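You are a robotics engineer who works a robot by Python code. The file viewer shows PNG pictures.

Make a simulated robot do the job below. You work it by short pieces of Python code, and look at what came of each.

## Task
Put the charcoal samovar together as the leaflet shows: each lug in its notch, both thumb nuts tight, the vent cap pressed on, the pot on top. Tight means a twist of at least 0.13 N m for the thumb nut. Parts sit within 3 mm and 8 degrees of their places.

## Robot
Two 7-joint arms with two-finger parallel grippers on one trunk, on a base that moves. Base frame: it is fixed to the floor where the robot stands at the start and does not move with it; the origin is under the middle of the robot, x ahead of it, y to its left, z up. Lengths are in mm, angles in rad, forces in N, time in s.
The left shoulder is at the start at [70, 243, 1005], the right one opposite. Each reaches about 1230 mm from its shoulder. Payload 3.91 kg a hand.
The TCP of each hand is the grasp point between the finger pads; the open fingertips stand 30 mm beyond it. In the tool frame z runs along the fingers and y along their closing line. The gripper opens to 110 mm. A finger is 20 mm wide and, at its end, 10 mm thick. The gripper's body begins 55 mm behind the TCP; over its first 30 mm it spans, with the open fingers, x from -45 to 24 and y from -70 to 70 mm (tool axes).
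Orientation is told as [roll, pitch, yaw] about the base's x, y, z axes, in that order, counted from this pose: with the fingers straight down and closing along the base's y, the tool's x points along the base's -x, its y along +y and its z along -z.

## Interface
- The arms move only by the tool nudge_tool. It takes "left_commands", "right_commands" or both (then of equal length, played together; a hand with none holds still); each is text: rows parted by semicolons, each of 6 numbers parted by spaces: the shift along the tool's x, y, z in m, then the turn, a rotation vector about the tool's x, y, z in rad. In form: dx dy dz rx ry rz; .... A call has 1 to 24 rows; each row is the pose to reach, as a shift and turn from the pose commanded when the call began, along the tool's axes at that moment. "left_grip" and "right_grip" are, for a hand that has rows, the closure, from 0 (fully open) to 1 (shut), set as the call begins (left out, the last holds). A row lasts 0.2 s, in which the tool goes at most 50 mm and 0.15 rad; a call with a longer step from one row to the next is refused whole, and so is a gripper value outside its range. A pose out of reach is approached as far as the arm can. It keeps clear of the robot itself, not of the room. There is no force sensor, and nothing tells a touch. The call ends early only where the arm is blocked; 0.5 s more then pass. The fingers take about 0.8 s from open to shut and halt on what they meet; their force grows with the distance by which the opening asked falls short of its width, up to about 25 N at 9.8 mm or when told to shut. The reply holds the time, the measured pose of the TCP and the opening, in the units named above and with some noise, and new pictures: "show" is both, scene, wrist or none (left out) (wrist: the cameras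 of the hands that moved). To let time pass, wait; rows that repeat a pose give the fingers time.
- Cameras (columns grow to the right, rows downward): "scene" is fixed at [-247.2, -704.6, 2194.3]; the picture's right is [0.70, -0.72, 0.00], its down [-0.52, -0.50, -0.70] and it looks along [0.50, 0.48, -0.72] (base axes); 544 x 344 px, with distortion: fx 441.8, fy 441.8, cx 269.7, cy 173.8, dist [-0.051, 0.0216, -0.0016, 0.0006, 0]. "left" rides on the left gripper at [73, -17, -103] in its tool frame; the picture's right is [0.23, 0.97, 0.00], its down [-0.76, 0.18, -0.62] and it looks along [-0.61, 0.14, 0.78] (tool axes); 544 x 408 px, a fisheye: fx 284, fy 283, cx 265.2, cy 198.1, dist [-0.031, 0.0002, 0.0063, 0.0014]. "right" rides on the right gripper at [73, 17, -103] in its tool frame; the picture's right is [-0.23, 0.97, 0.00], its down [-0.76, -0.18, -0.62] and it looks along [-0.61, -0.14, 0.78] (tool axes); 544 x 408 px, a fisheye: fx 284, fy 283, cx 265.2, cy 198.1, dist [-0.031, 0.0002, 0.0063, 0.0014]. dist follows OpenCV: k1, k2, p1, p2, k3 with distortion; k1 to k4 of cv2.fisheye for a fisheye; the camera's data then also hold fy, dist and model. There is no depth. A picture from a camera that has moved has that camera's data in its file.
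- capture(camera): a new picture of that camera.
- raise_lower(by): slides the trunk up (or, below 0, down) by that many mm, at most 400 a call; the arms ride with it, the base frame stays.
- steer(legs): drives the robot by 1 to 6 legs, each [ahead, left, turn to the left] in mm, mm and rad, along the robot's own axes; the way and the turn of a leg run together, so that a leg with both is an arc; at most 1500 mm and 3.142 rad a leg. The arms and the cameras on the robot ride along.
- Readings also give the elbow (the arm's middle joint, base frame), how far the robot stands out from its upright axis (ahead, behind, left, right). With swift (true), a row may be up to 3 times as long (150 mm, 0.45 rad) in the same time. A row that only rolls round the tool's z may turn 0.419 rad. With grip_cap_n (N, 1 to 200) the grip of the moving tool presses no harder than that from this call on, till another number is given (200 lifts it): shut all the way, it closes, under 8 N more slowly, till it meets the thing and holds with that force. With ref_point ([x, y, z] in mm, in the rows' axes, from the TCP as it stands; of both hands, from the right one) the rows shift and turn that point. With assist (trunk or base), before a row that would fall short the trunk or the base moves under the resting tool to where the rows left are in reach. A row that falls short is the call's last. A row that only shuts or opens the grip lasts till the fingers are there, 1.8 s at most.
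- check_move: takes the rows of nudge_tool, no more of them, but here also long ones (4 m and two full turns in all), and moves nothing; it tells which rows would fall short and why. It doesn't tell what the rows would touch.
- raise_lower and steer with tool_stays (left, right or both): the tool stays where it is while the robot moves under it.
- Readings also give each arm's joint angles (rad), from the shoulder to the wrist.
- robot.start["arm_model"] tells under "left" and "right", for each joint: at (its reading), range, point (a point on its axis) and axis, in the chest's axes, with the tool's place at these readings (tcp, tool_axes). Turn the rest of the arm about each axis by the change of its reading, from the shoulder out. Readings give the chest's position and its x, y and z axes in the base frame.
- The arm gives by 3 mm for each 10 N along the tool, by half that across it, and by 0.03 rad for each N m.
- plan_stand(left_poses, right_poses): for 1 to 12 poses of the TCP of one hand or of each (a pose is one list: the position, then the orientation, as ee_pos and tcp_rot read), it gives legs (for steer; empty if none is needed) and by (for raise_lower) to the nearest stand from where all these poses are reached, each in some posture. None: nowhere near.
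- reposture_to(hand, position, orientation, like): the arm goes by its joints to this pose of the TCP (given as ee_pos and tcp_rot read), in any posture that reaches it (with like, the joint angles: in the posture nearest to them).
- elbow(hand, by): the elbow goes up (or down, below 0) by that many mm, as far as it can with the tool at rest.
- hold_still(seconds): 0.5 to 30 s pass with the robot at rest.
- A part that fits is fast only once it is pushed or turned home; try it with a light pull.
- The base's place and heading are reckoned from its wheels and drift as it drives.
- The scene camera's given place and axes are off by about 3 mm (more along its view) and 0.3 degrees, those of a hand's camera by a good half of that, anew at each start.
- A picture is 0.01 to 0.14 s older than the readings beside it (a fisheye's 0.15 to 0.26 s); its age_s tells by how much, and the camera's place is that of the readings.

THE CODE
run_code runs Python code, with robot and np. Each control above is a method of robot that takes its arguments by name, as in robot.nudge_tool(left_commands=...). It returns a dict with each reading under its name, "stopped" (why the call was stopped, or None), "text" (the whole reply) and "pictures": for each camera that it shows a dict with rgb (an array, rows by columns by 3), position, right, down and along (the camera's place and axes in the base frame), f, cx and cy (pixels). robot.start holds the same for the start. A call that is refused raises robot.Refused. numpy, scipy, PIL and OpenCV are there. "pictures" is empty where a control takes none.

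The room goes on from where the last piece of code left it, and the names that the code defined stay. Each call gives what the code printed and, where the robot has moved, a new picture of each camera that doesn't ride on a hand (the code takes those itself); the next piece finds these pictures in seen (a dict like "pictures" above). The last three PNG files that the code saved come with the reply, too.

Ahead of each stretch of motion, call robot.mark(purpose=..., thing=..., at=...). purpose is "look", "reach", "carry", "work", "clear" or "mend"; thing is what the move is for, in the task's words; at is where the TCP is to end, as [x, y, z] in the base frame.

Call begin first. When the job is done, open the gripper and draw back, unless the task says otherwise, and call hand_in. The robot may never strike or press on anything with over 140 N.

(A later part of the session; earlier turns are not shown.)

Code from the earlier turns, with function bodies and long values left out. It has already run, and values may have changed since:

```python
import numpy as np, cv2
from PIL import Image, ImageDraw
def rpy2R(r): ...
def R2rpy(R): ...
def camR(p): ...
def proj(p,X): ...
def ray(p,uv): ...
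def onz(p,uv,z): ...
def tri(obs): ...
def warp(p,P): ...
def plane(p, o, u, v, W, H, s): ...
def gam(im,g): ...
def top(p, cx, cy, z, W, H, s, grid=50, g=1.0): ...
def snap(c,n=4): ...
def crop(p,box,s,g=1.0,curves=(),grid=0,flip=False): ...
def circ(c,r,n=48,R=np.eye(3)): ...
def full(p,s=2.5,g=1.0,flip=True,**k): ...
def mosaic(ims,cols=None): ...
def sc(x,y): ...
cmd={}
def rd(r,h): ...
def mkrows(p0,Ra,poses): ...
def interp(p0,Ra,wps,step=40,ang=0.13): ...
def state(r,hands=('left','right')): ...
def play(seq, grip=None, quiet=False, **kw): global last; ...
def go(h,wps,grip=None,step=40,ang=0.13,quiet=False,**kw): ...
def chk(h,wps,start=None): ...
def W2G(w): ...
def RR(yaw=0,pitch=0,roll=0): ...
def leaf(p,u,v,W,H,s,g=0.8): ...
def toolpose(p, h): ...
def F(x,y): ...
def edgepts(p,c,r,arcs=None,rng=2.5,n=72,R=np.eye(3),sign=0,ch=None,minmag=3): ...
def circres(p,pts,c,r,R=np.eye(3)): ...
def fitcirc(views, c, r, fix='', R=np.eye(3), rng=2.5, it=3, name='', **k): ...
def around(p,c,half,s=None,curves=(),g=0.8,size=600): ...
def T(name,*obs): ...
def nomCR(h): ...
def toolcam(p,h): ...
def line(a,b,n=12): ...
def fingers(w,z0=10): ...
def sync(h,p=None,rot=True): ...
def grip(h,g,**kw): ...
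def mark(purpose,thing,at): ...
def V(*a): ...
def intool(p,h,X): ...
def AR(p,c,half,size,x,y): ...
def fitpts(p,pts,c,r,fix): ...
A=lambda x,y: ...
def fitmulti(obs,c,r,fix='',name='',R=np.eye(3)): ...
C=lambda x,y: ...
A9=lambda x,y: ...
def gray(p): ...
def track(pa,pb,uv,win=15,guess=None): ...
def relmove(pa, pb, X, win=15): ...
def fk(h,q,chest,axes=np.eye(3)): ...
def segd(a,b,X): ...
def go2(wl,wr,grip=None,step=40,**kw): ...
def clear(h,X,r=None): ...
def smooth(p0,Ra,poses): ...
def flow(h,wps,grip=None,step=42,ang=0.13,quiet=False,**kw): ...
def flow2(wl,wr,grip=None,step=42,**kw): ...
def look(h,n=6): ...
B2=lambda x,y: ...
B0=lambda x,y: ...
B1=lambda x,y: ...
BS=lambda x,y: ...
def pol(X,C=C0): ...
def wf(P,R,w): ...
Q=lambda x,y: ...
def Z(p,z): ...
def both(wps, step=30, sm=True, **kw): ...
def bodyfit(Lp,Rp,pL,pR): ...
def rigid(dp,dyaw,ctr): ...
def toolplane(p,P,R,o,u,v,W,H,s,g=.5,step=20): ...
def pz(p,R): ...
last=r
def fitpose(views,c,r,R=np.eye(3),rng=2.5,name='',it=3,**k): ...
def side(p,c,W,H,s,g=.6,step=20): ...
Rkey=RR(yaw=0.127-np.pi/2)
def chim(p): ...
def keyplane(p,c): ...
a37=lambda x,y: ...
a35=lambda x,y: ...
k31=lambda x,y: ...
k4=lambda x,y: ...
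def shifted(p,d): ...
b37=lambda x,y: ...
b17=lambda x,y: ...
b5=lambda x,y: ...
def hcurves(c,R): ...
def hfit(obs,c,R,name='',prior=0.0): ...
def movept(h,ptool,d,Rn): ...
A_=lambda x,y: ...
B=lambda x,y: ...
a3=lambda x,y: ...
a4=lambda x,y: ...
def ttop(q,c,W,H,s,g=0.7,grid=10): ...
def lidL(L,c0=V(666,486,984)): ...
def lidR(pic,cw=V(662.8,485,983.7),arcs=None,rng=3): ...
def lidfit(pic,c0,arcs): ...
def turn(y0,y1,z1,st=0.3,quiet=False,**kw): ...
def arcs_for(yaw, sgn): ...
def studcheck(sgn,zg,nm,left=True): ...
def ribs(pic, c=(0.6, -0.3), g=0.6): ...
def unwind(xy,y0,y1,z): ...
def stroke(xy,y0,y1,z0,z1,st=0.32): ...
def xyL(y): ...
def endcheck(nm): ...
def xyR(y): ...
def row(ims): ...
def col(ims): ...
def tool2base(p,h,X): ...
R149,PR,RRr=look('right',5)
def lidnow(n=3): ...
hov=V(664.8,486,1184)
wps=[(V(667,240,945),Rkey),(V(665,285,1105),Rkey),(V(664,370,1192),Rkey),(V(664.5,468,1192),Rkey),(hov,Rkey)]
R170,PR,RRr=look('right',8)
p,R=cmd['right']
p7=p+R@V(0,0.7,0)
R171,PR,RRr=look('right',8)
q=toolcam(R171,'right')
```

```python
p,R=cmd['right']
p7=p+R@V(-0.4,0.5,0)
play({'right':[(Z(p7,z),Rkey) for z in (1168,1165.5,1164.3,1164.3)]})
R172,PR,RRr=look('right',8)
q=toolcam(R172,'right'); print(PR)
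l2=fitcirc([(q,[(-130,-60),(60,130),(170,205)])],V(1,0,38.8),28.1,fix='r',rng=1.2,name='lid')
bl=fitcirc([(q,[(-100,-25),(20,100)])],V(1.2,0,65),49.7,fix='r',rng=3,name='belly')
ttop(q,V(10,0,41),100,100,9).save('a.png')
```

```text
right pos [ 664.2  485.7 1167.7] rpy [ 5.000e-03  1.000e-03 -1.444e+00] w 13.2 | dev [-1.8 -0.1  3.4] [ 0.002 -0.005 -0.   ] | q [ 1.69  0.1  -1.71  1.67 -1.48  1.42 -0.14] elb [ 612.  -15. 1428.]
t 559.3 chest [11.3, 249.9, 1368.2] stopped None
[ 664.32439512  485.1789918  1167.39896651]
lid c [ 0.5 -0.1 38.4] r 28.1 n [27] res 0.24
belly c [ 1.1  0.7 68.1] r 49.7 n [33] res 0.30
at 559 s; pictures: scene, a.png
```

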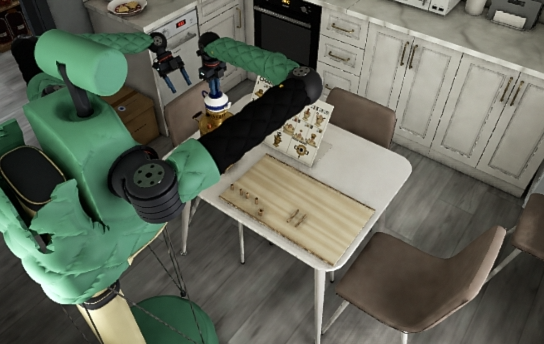

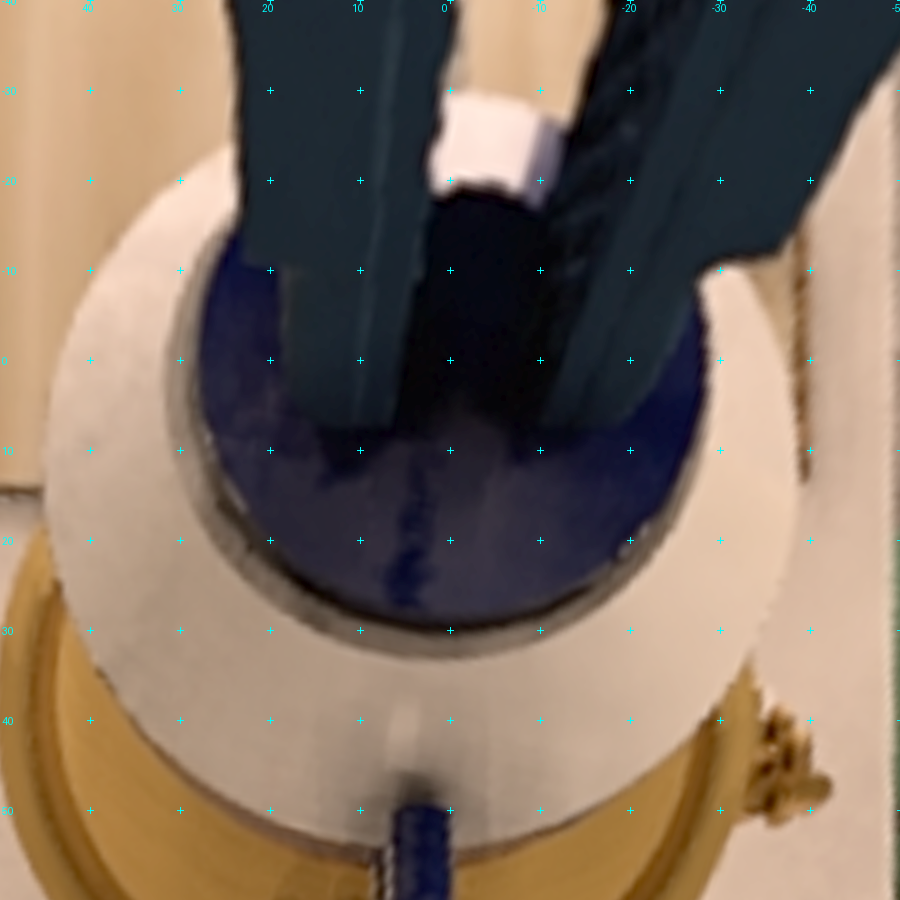

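```python
mark('clear','pot lid',Z(p7,1235))
play({'right':[(Z(p7,1167.3),Rkey)]*2},quiet=True)
play({'right':[(Z(p7,z),Rkey) for z in (1167.5,1167.5,1169,1180,1198)]},{'right':W2G(70)},quiet=True)
pl,Rl=cmd['left']
Robs2=RR(-np.pi/2,-0.85)
flow2([(V(640,705,1135),RR(-np.pi/2,-0.78)),(V(642,712,1160),Robs2)],[(Z(p7,1218),Rkey),(Z(p7,1235),Rkey)],grip={'right':0.0,'left':0.0})
robot.hold_still(seconds=0.6)
R173,PR,RRr=look('right',8); L173,PL,_=look('left',8)
print(PR,PL,L173['position'])
full(R173,s=2).save('a.png'); full(L173,s=2).save('b.png')
side(L173,V(664,485,1110),140,110,8,step=10).save('c.png')
```

```text
left pos [ 643.   714.  1159.7] rpy [-0.004 -0.848 -1.565] w 109.9 | dev [ 1.   2.  -0.3] [0.002 0.003 0.003] | q [ 1.08  1.44 -1.18  1.88  2.3  -1.2  -1.34] elb [ 163. 1018. 1335.]
right pos [ 666.5  485.6 1235.2] rpy [-1.000e-03 -2.000e-03 -1.444e+00] w 110.1 | dev [ 0.5 -0.2  0.2] [-0.002  0.001 -0.   ] | q [ 1.75  0.11 -1.66  1.66 -1.4   1.48 -0.15] elb [ 605.  -18. 1467.]
t 563.0 chest [12.3, 250.2, 1371.9] stopped None
[ 667.59672405  484.6155691  1233.12781175] [ 644.2480725   710.70351591 1160.93955751] [ 626.8  836.2 1174.1]
at 564 s; pictures: scene, a.png, b.png, c.png
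```

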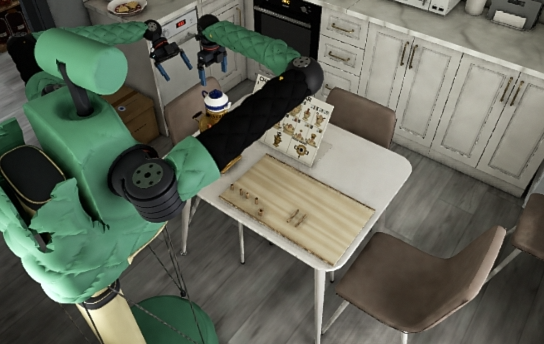

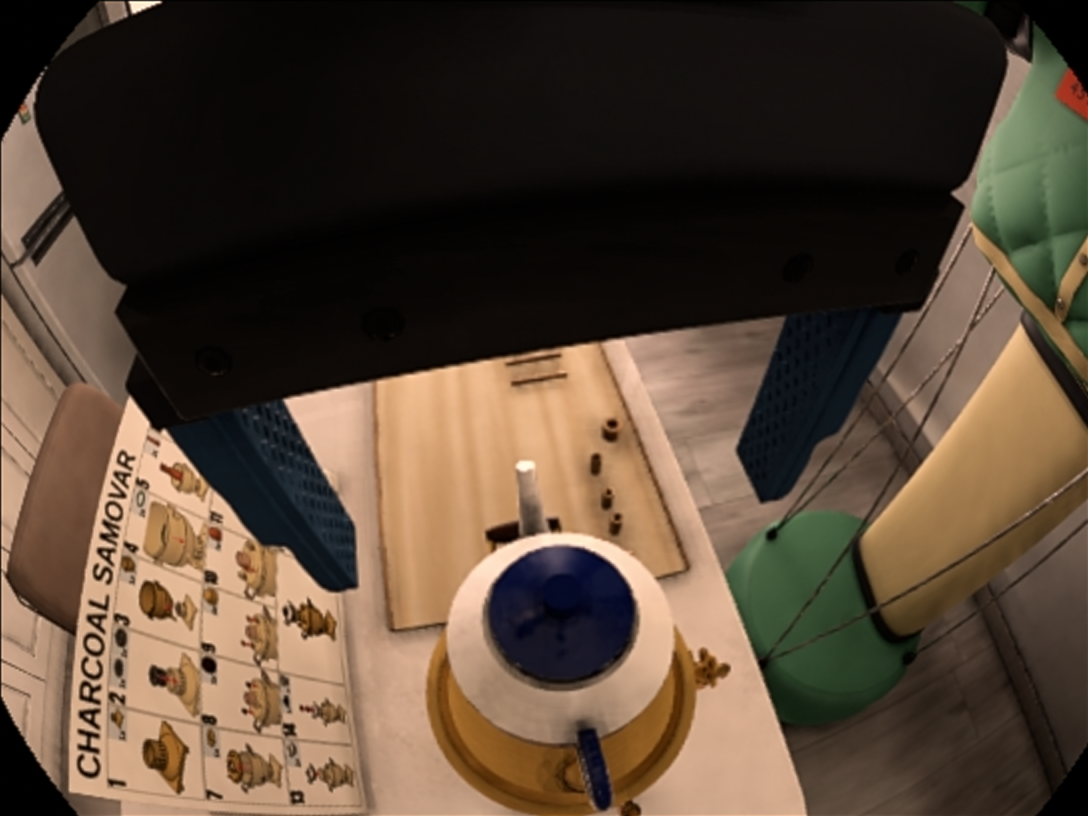

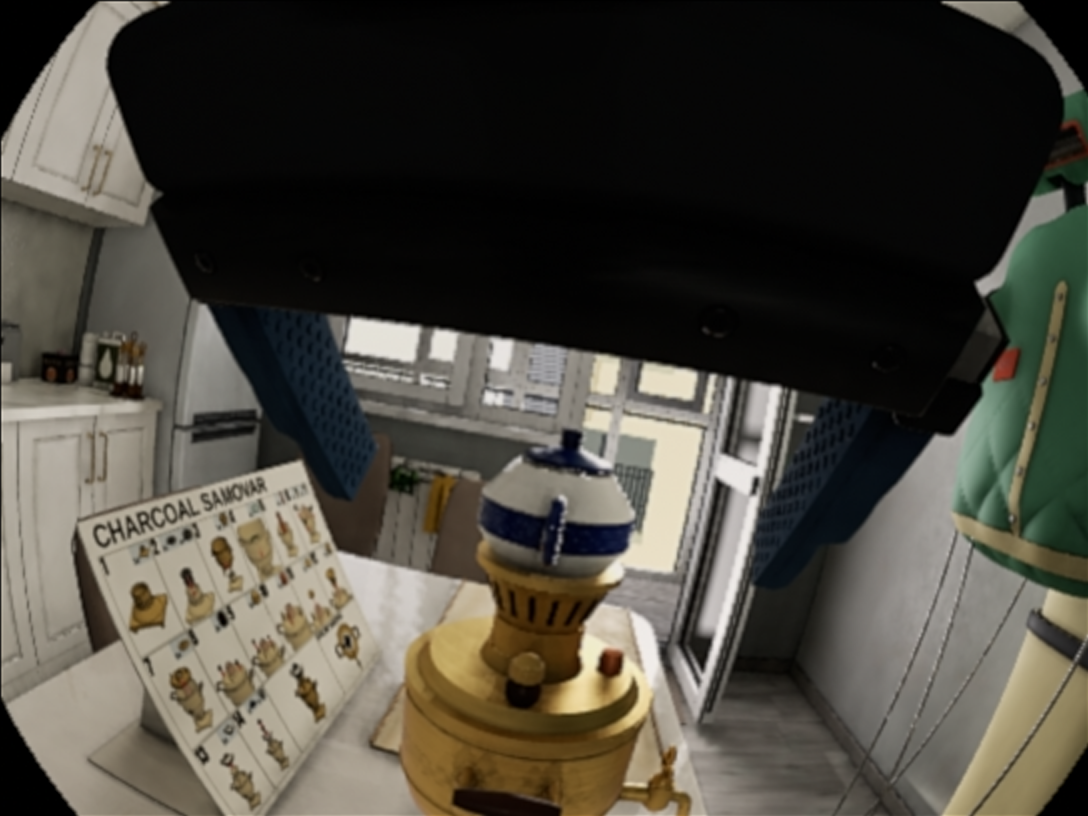

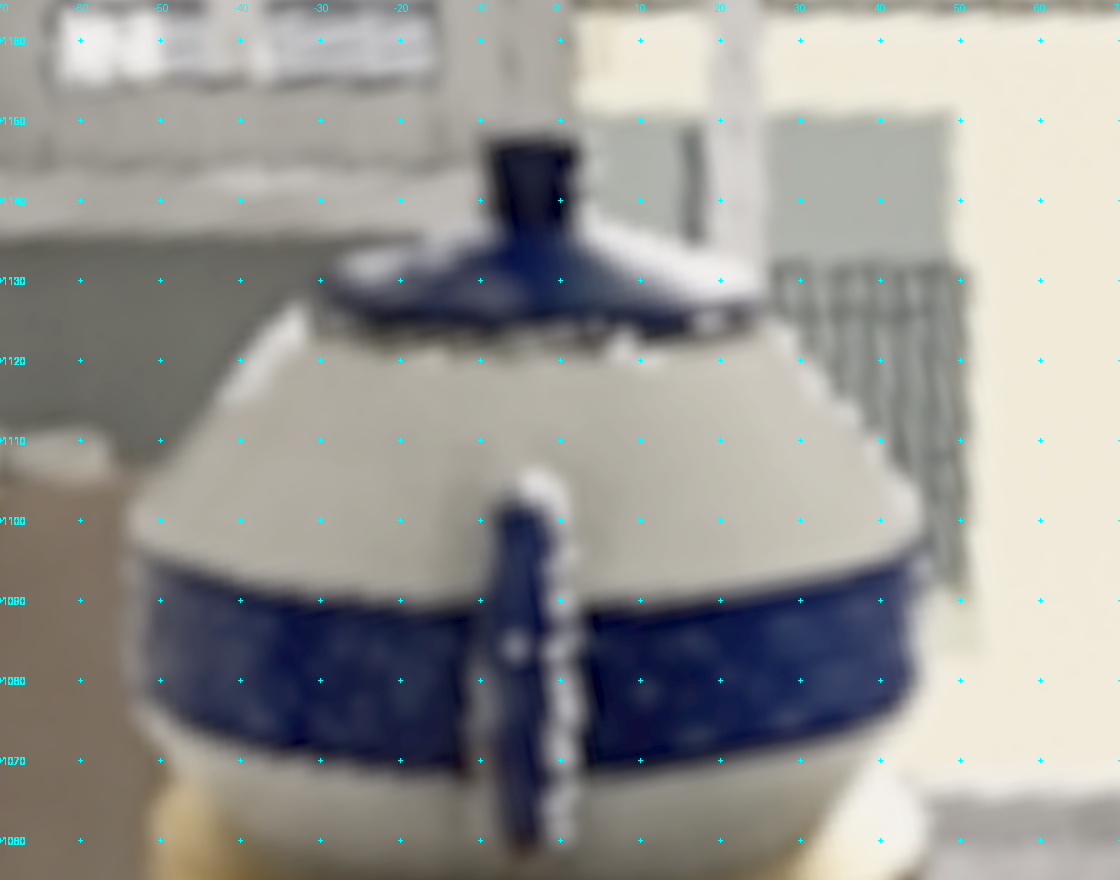

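```python
z0=PR[2]
a=fitcirc([R173],V(665,485.5,1128.5),28.1,fix='r',rng=2.5,name='pot lid')
b=fitcirc([(R173,[(-20,65),(115,200)])],V(665,485.5,1099),49.7,fix='r',rng=2.5,name='pot belly')
c=fitcirc([(R173,[(10,70),(115,170)])],V(665,485.5,983.7),71.3,fix='r',rng=2.5,name='samovar lid')
row([top(R173,665,485,1100,260,200,3.6,grid=20),top(R173,665,485,961,260,260,3.6,grid=20)]).save('a.png')
im=Image.fromarray(gam(R149['rgb'],0.8)).rotate(180).crop((20,170,140,290)).rotate(-75,resample=Image.BICUBIC).resize((840,840),Image.BICUBIC)
row([im,side(L173,V(664,485,960),260,220,3.8,step=20)]).save('b.png')
```

```text
pot lid c [ 666.7  489.6 1133.4] r 28.1 n [62] res 0.16
pot belly c [ 666.7  486.7 1096.9] r 49.7 n [35] res 0.10
samovar lid c [665.7 486.5 979.1] r 71.3 n [25] res 0.02
at 564 s; pictures: a.png, b.png
```

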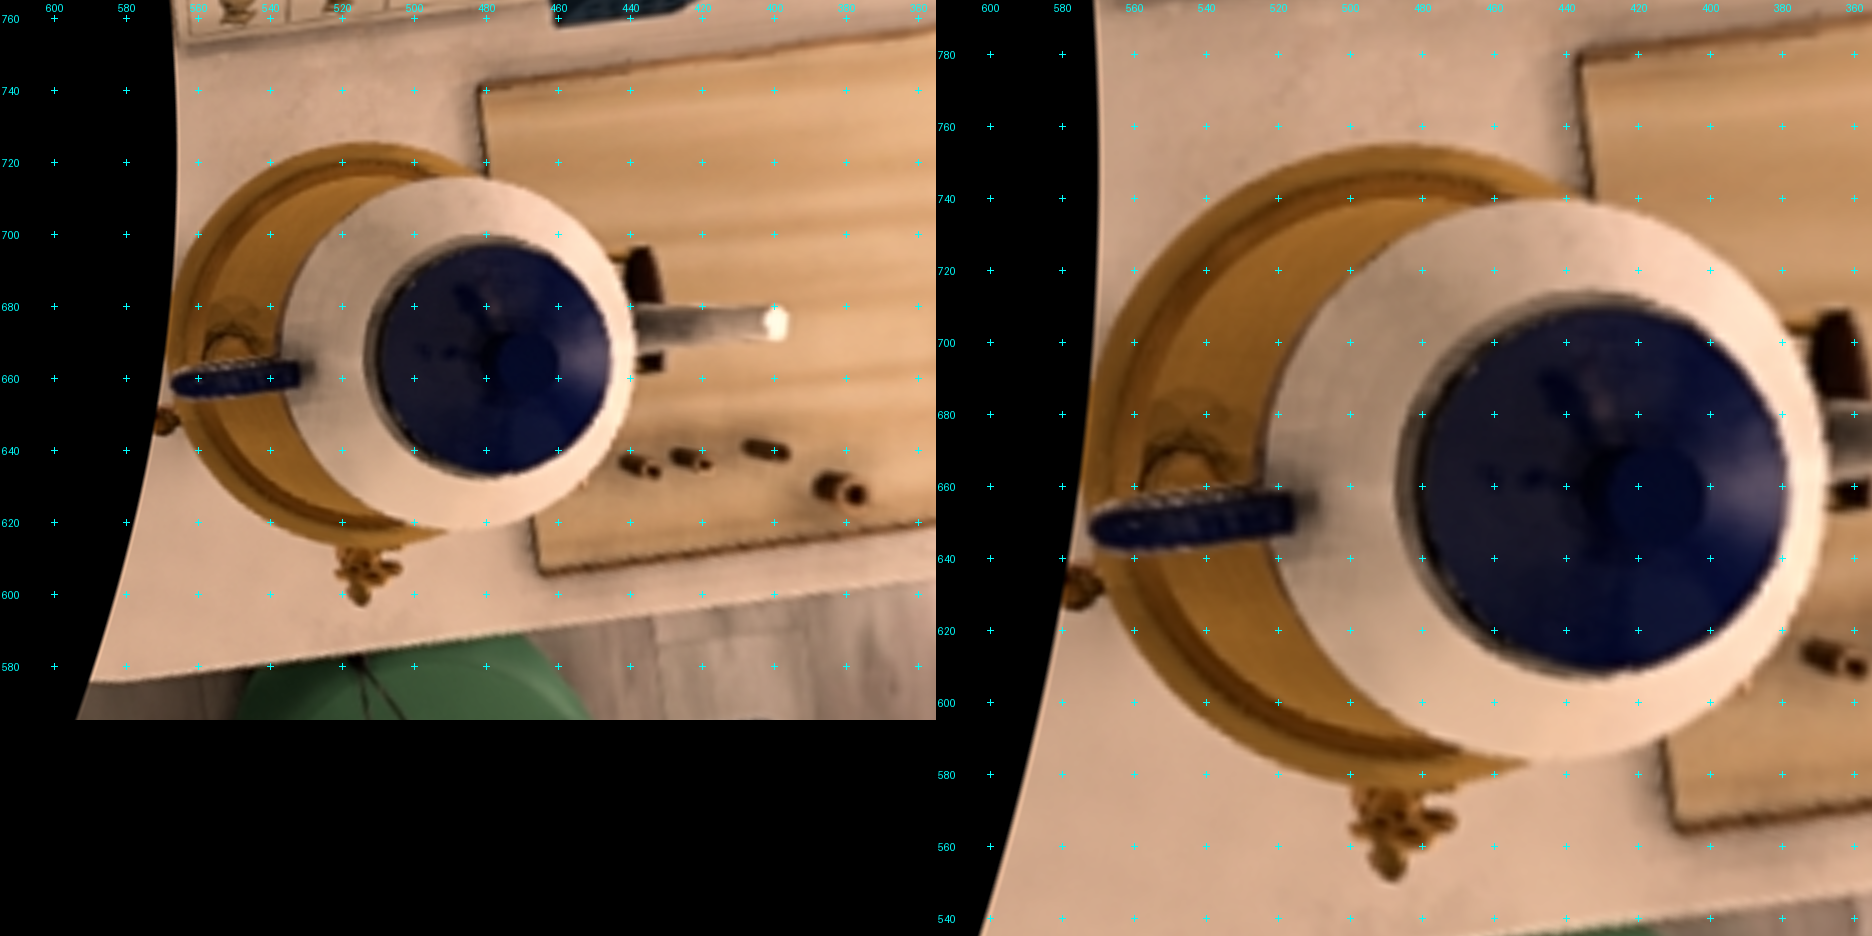

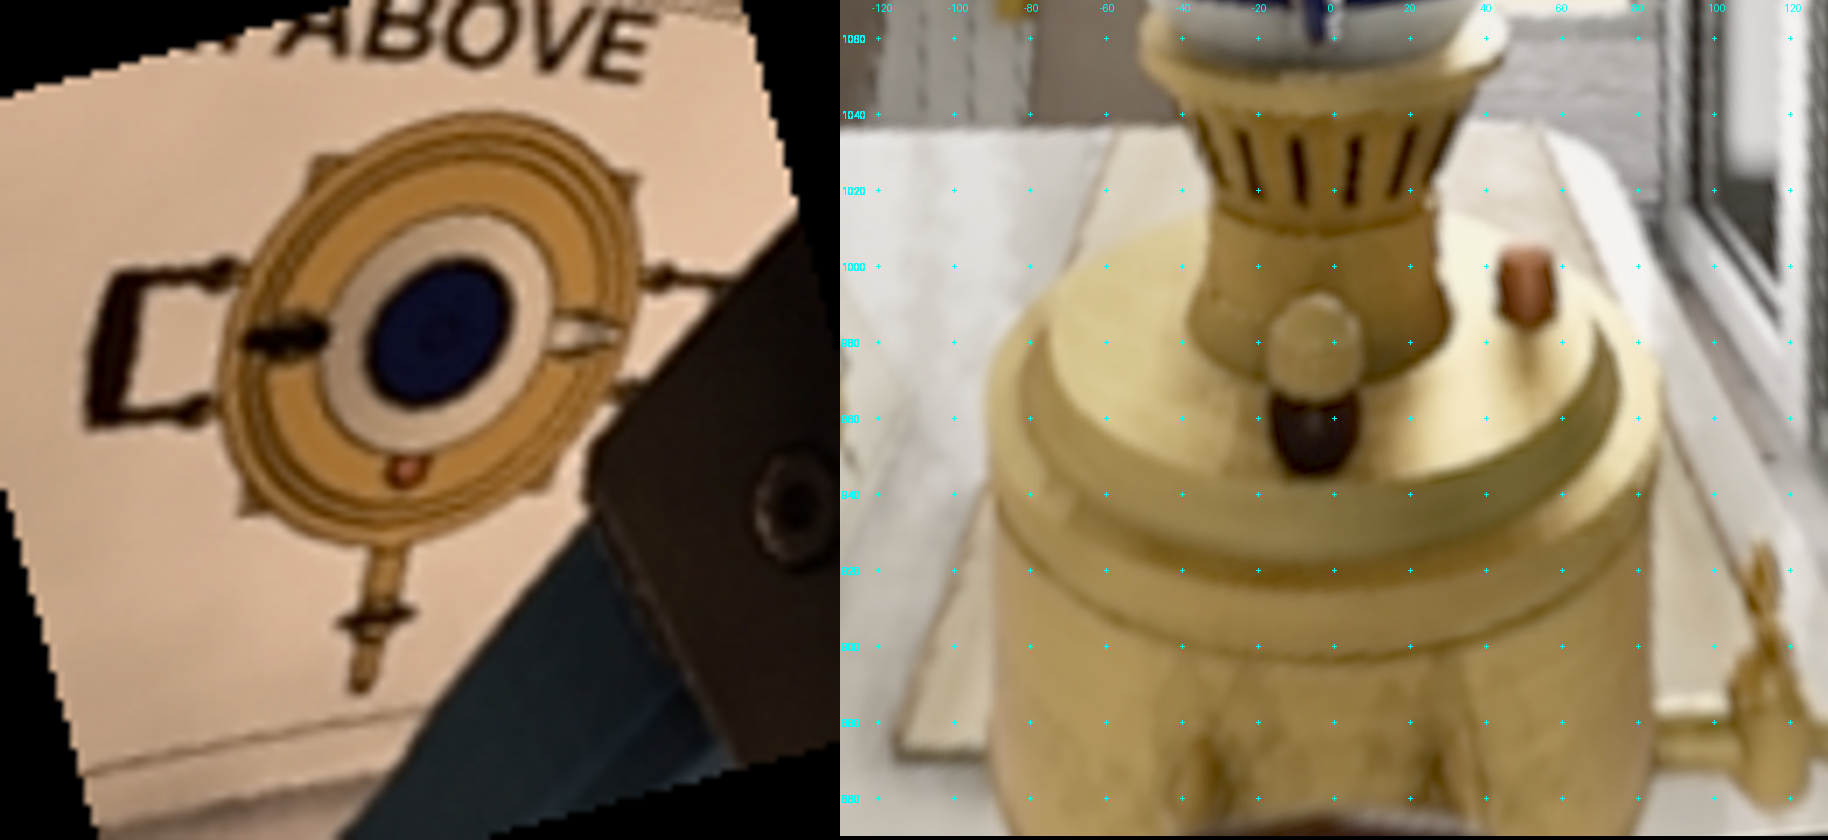

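```python
endp=V(560,290,1220)
mark('clear','samovar',endp)
flow('right',[(V(640,440,1240),Rkey),(endp,Rkey)],step=42)
robot.hold_still(seconds=0.5)
L174,_,_=look('left',6); S=snap('scene',4)
full(L174,s=2).save('a.png')
Image.fromarray(np.asarray(S['rgb']).astype(np.uint8)).crop((150,50,420,290)).resize((1080,960),Image.BICUBIC).save('b.png')
```

```text
right pos [ 559.5  291.3 1218.4] rpy [-1.000e-03 -2.000e-03 -1.444e+00] w 110.1 | dev [-0.5  1.3 -1.6] [-0.002  0.001 -0.   ] | q [ 1.78  0.48 -1.69  2.16 -1.44  1.45 -0.03] elb [ 562. -214. 1467.]
t 565.7 chest [10.9, 247.3, 1367.9] stopped None
at 566 s; pictures: scene, a.png, b.png
```

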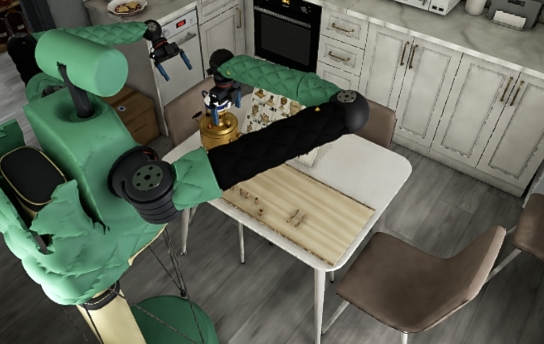

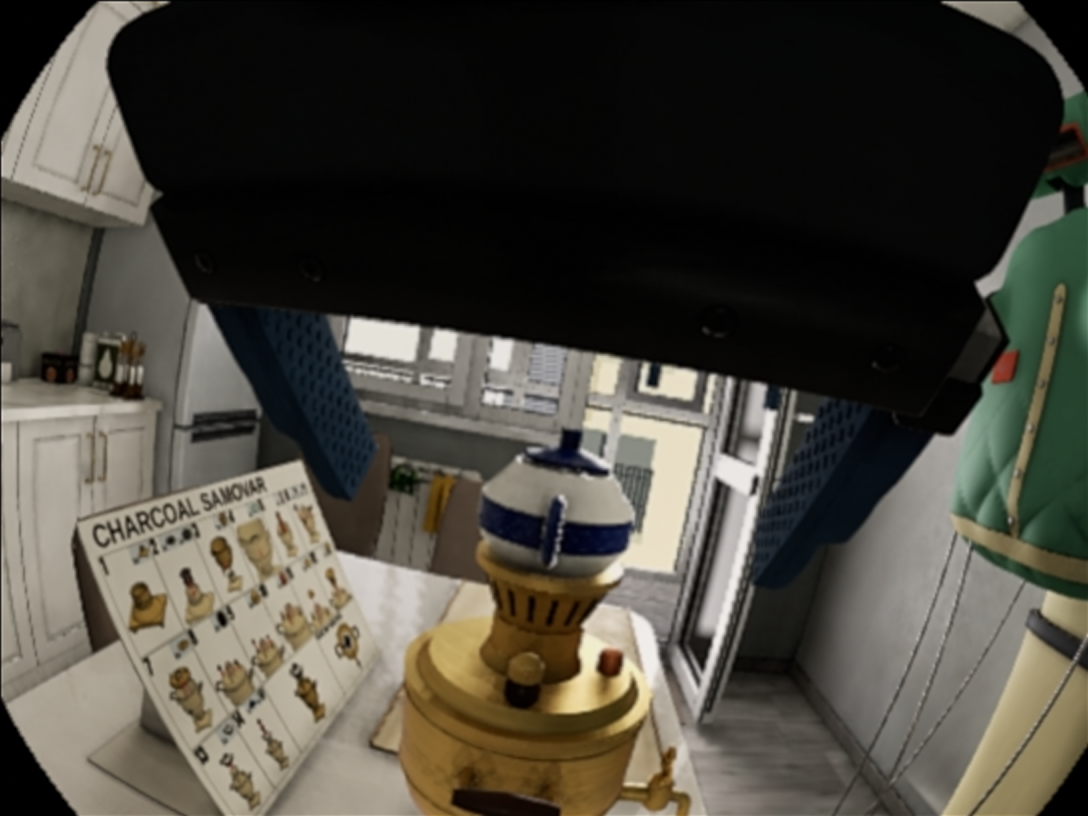

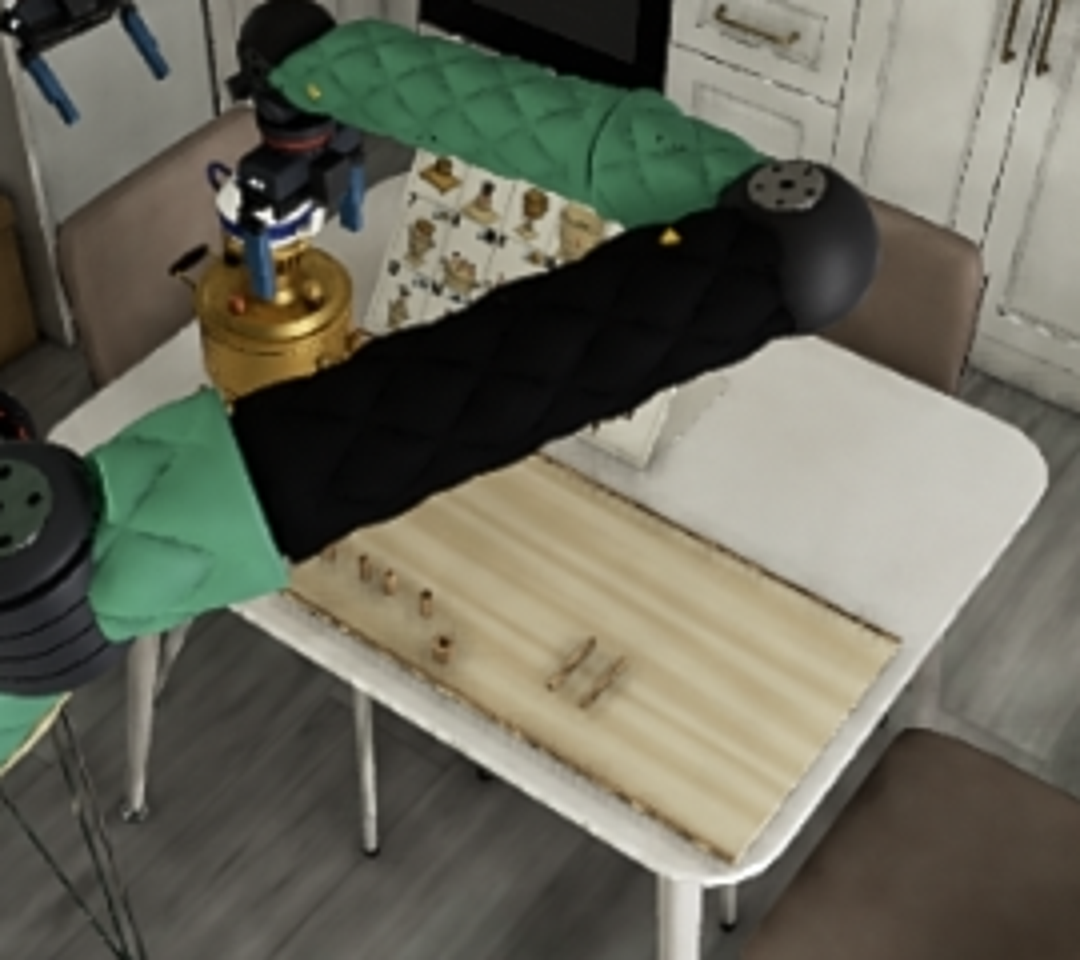

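Request:
hand_in()

```text
Handed in.
```

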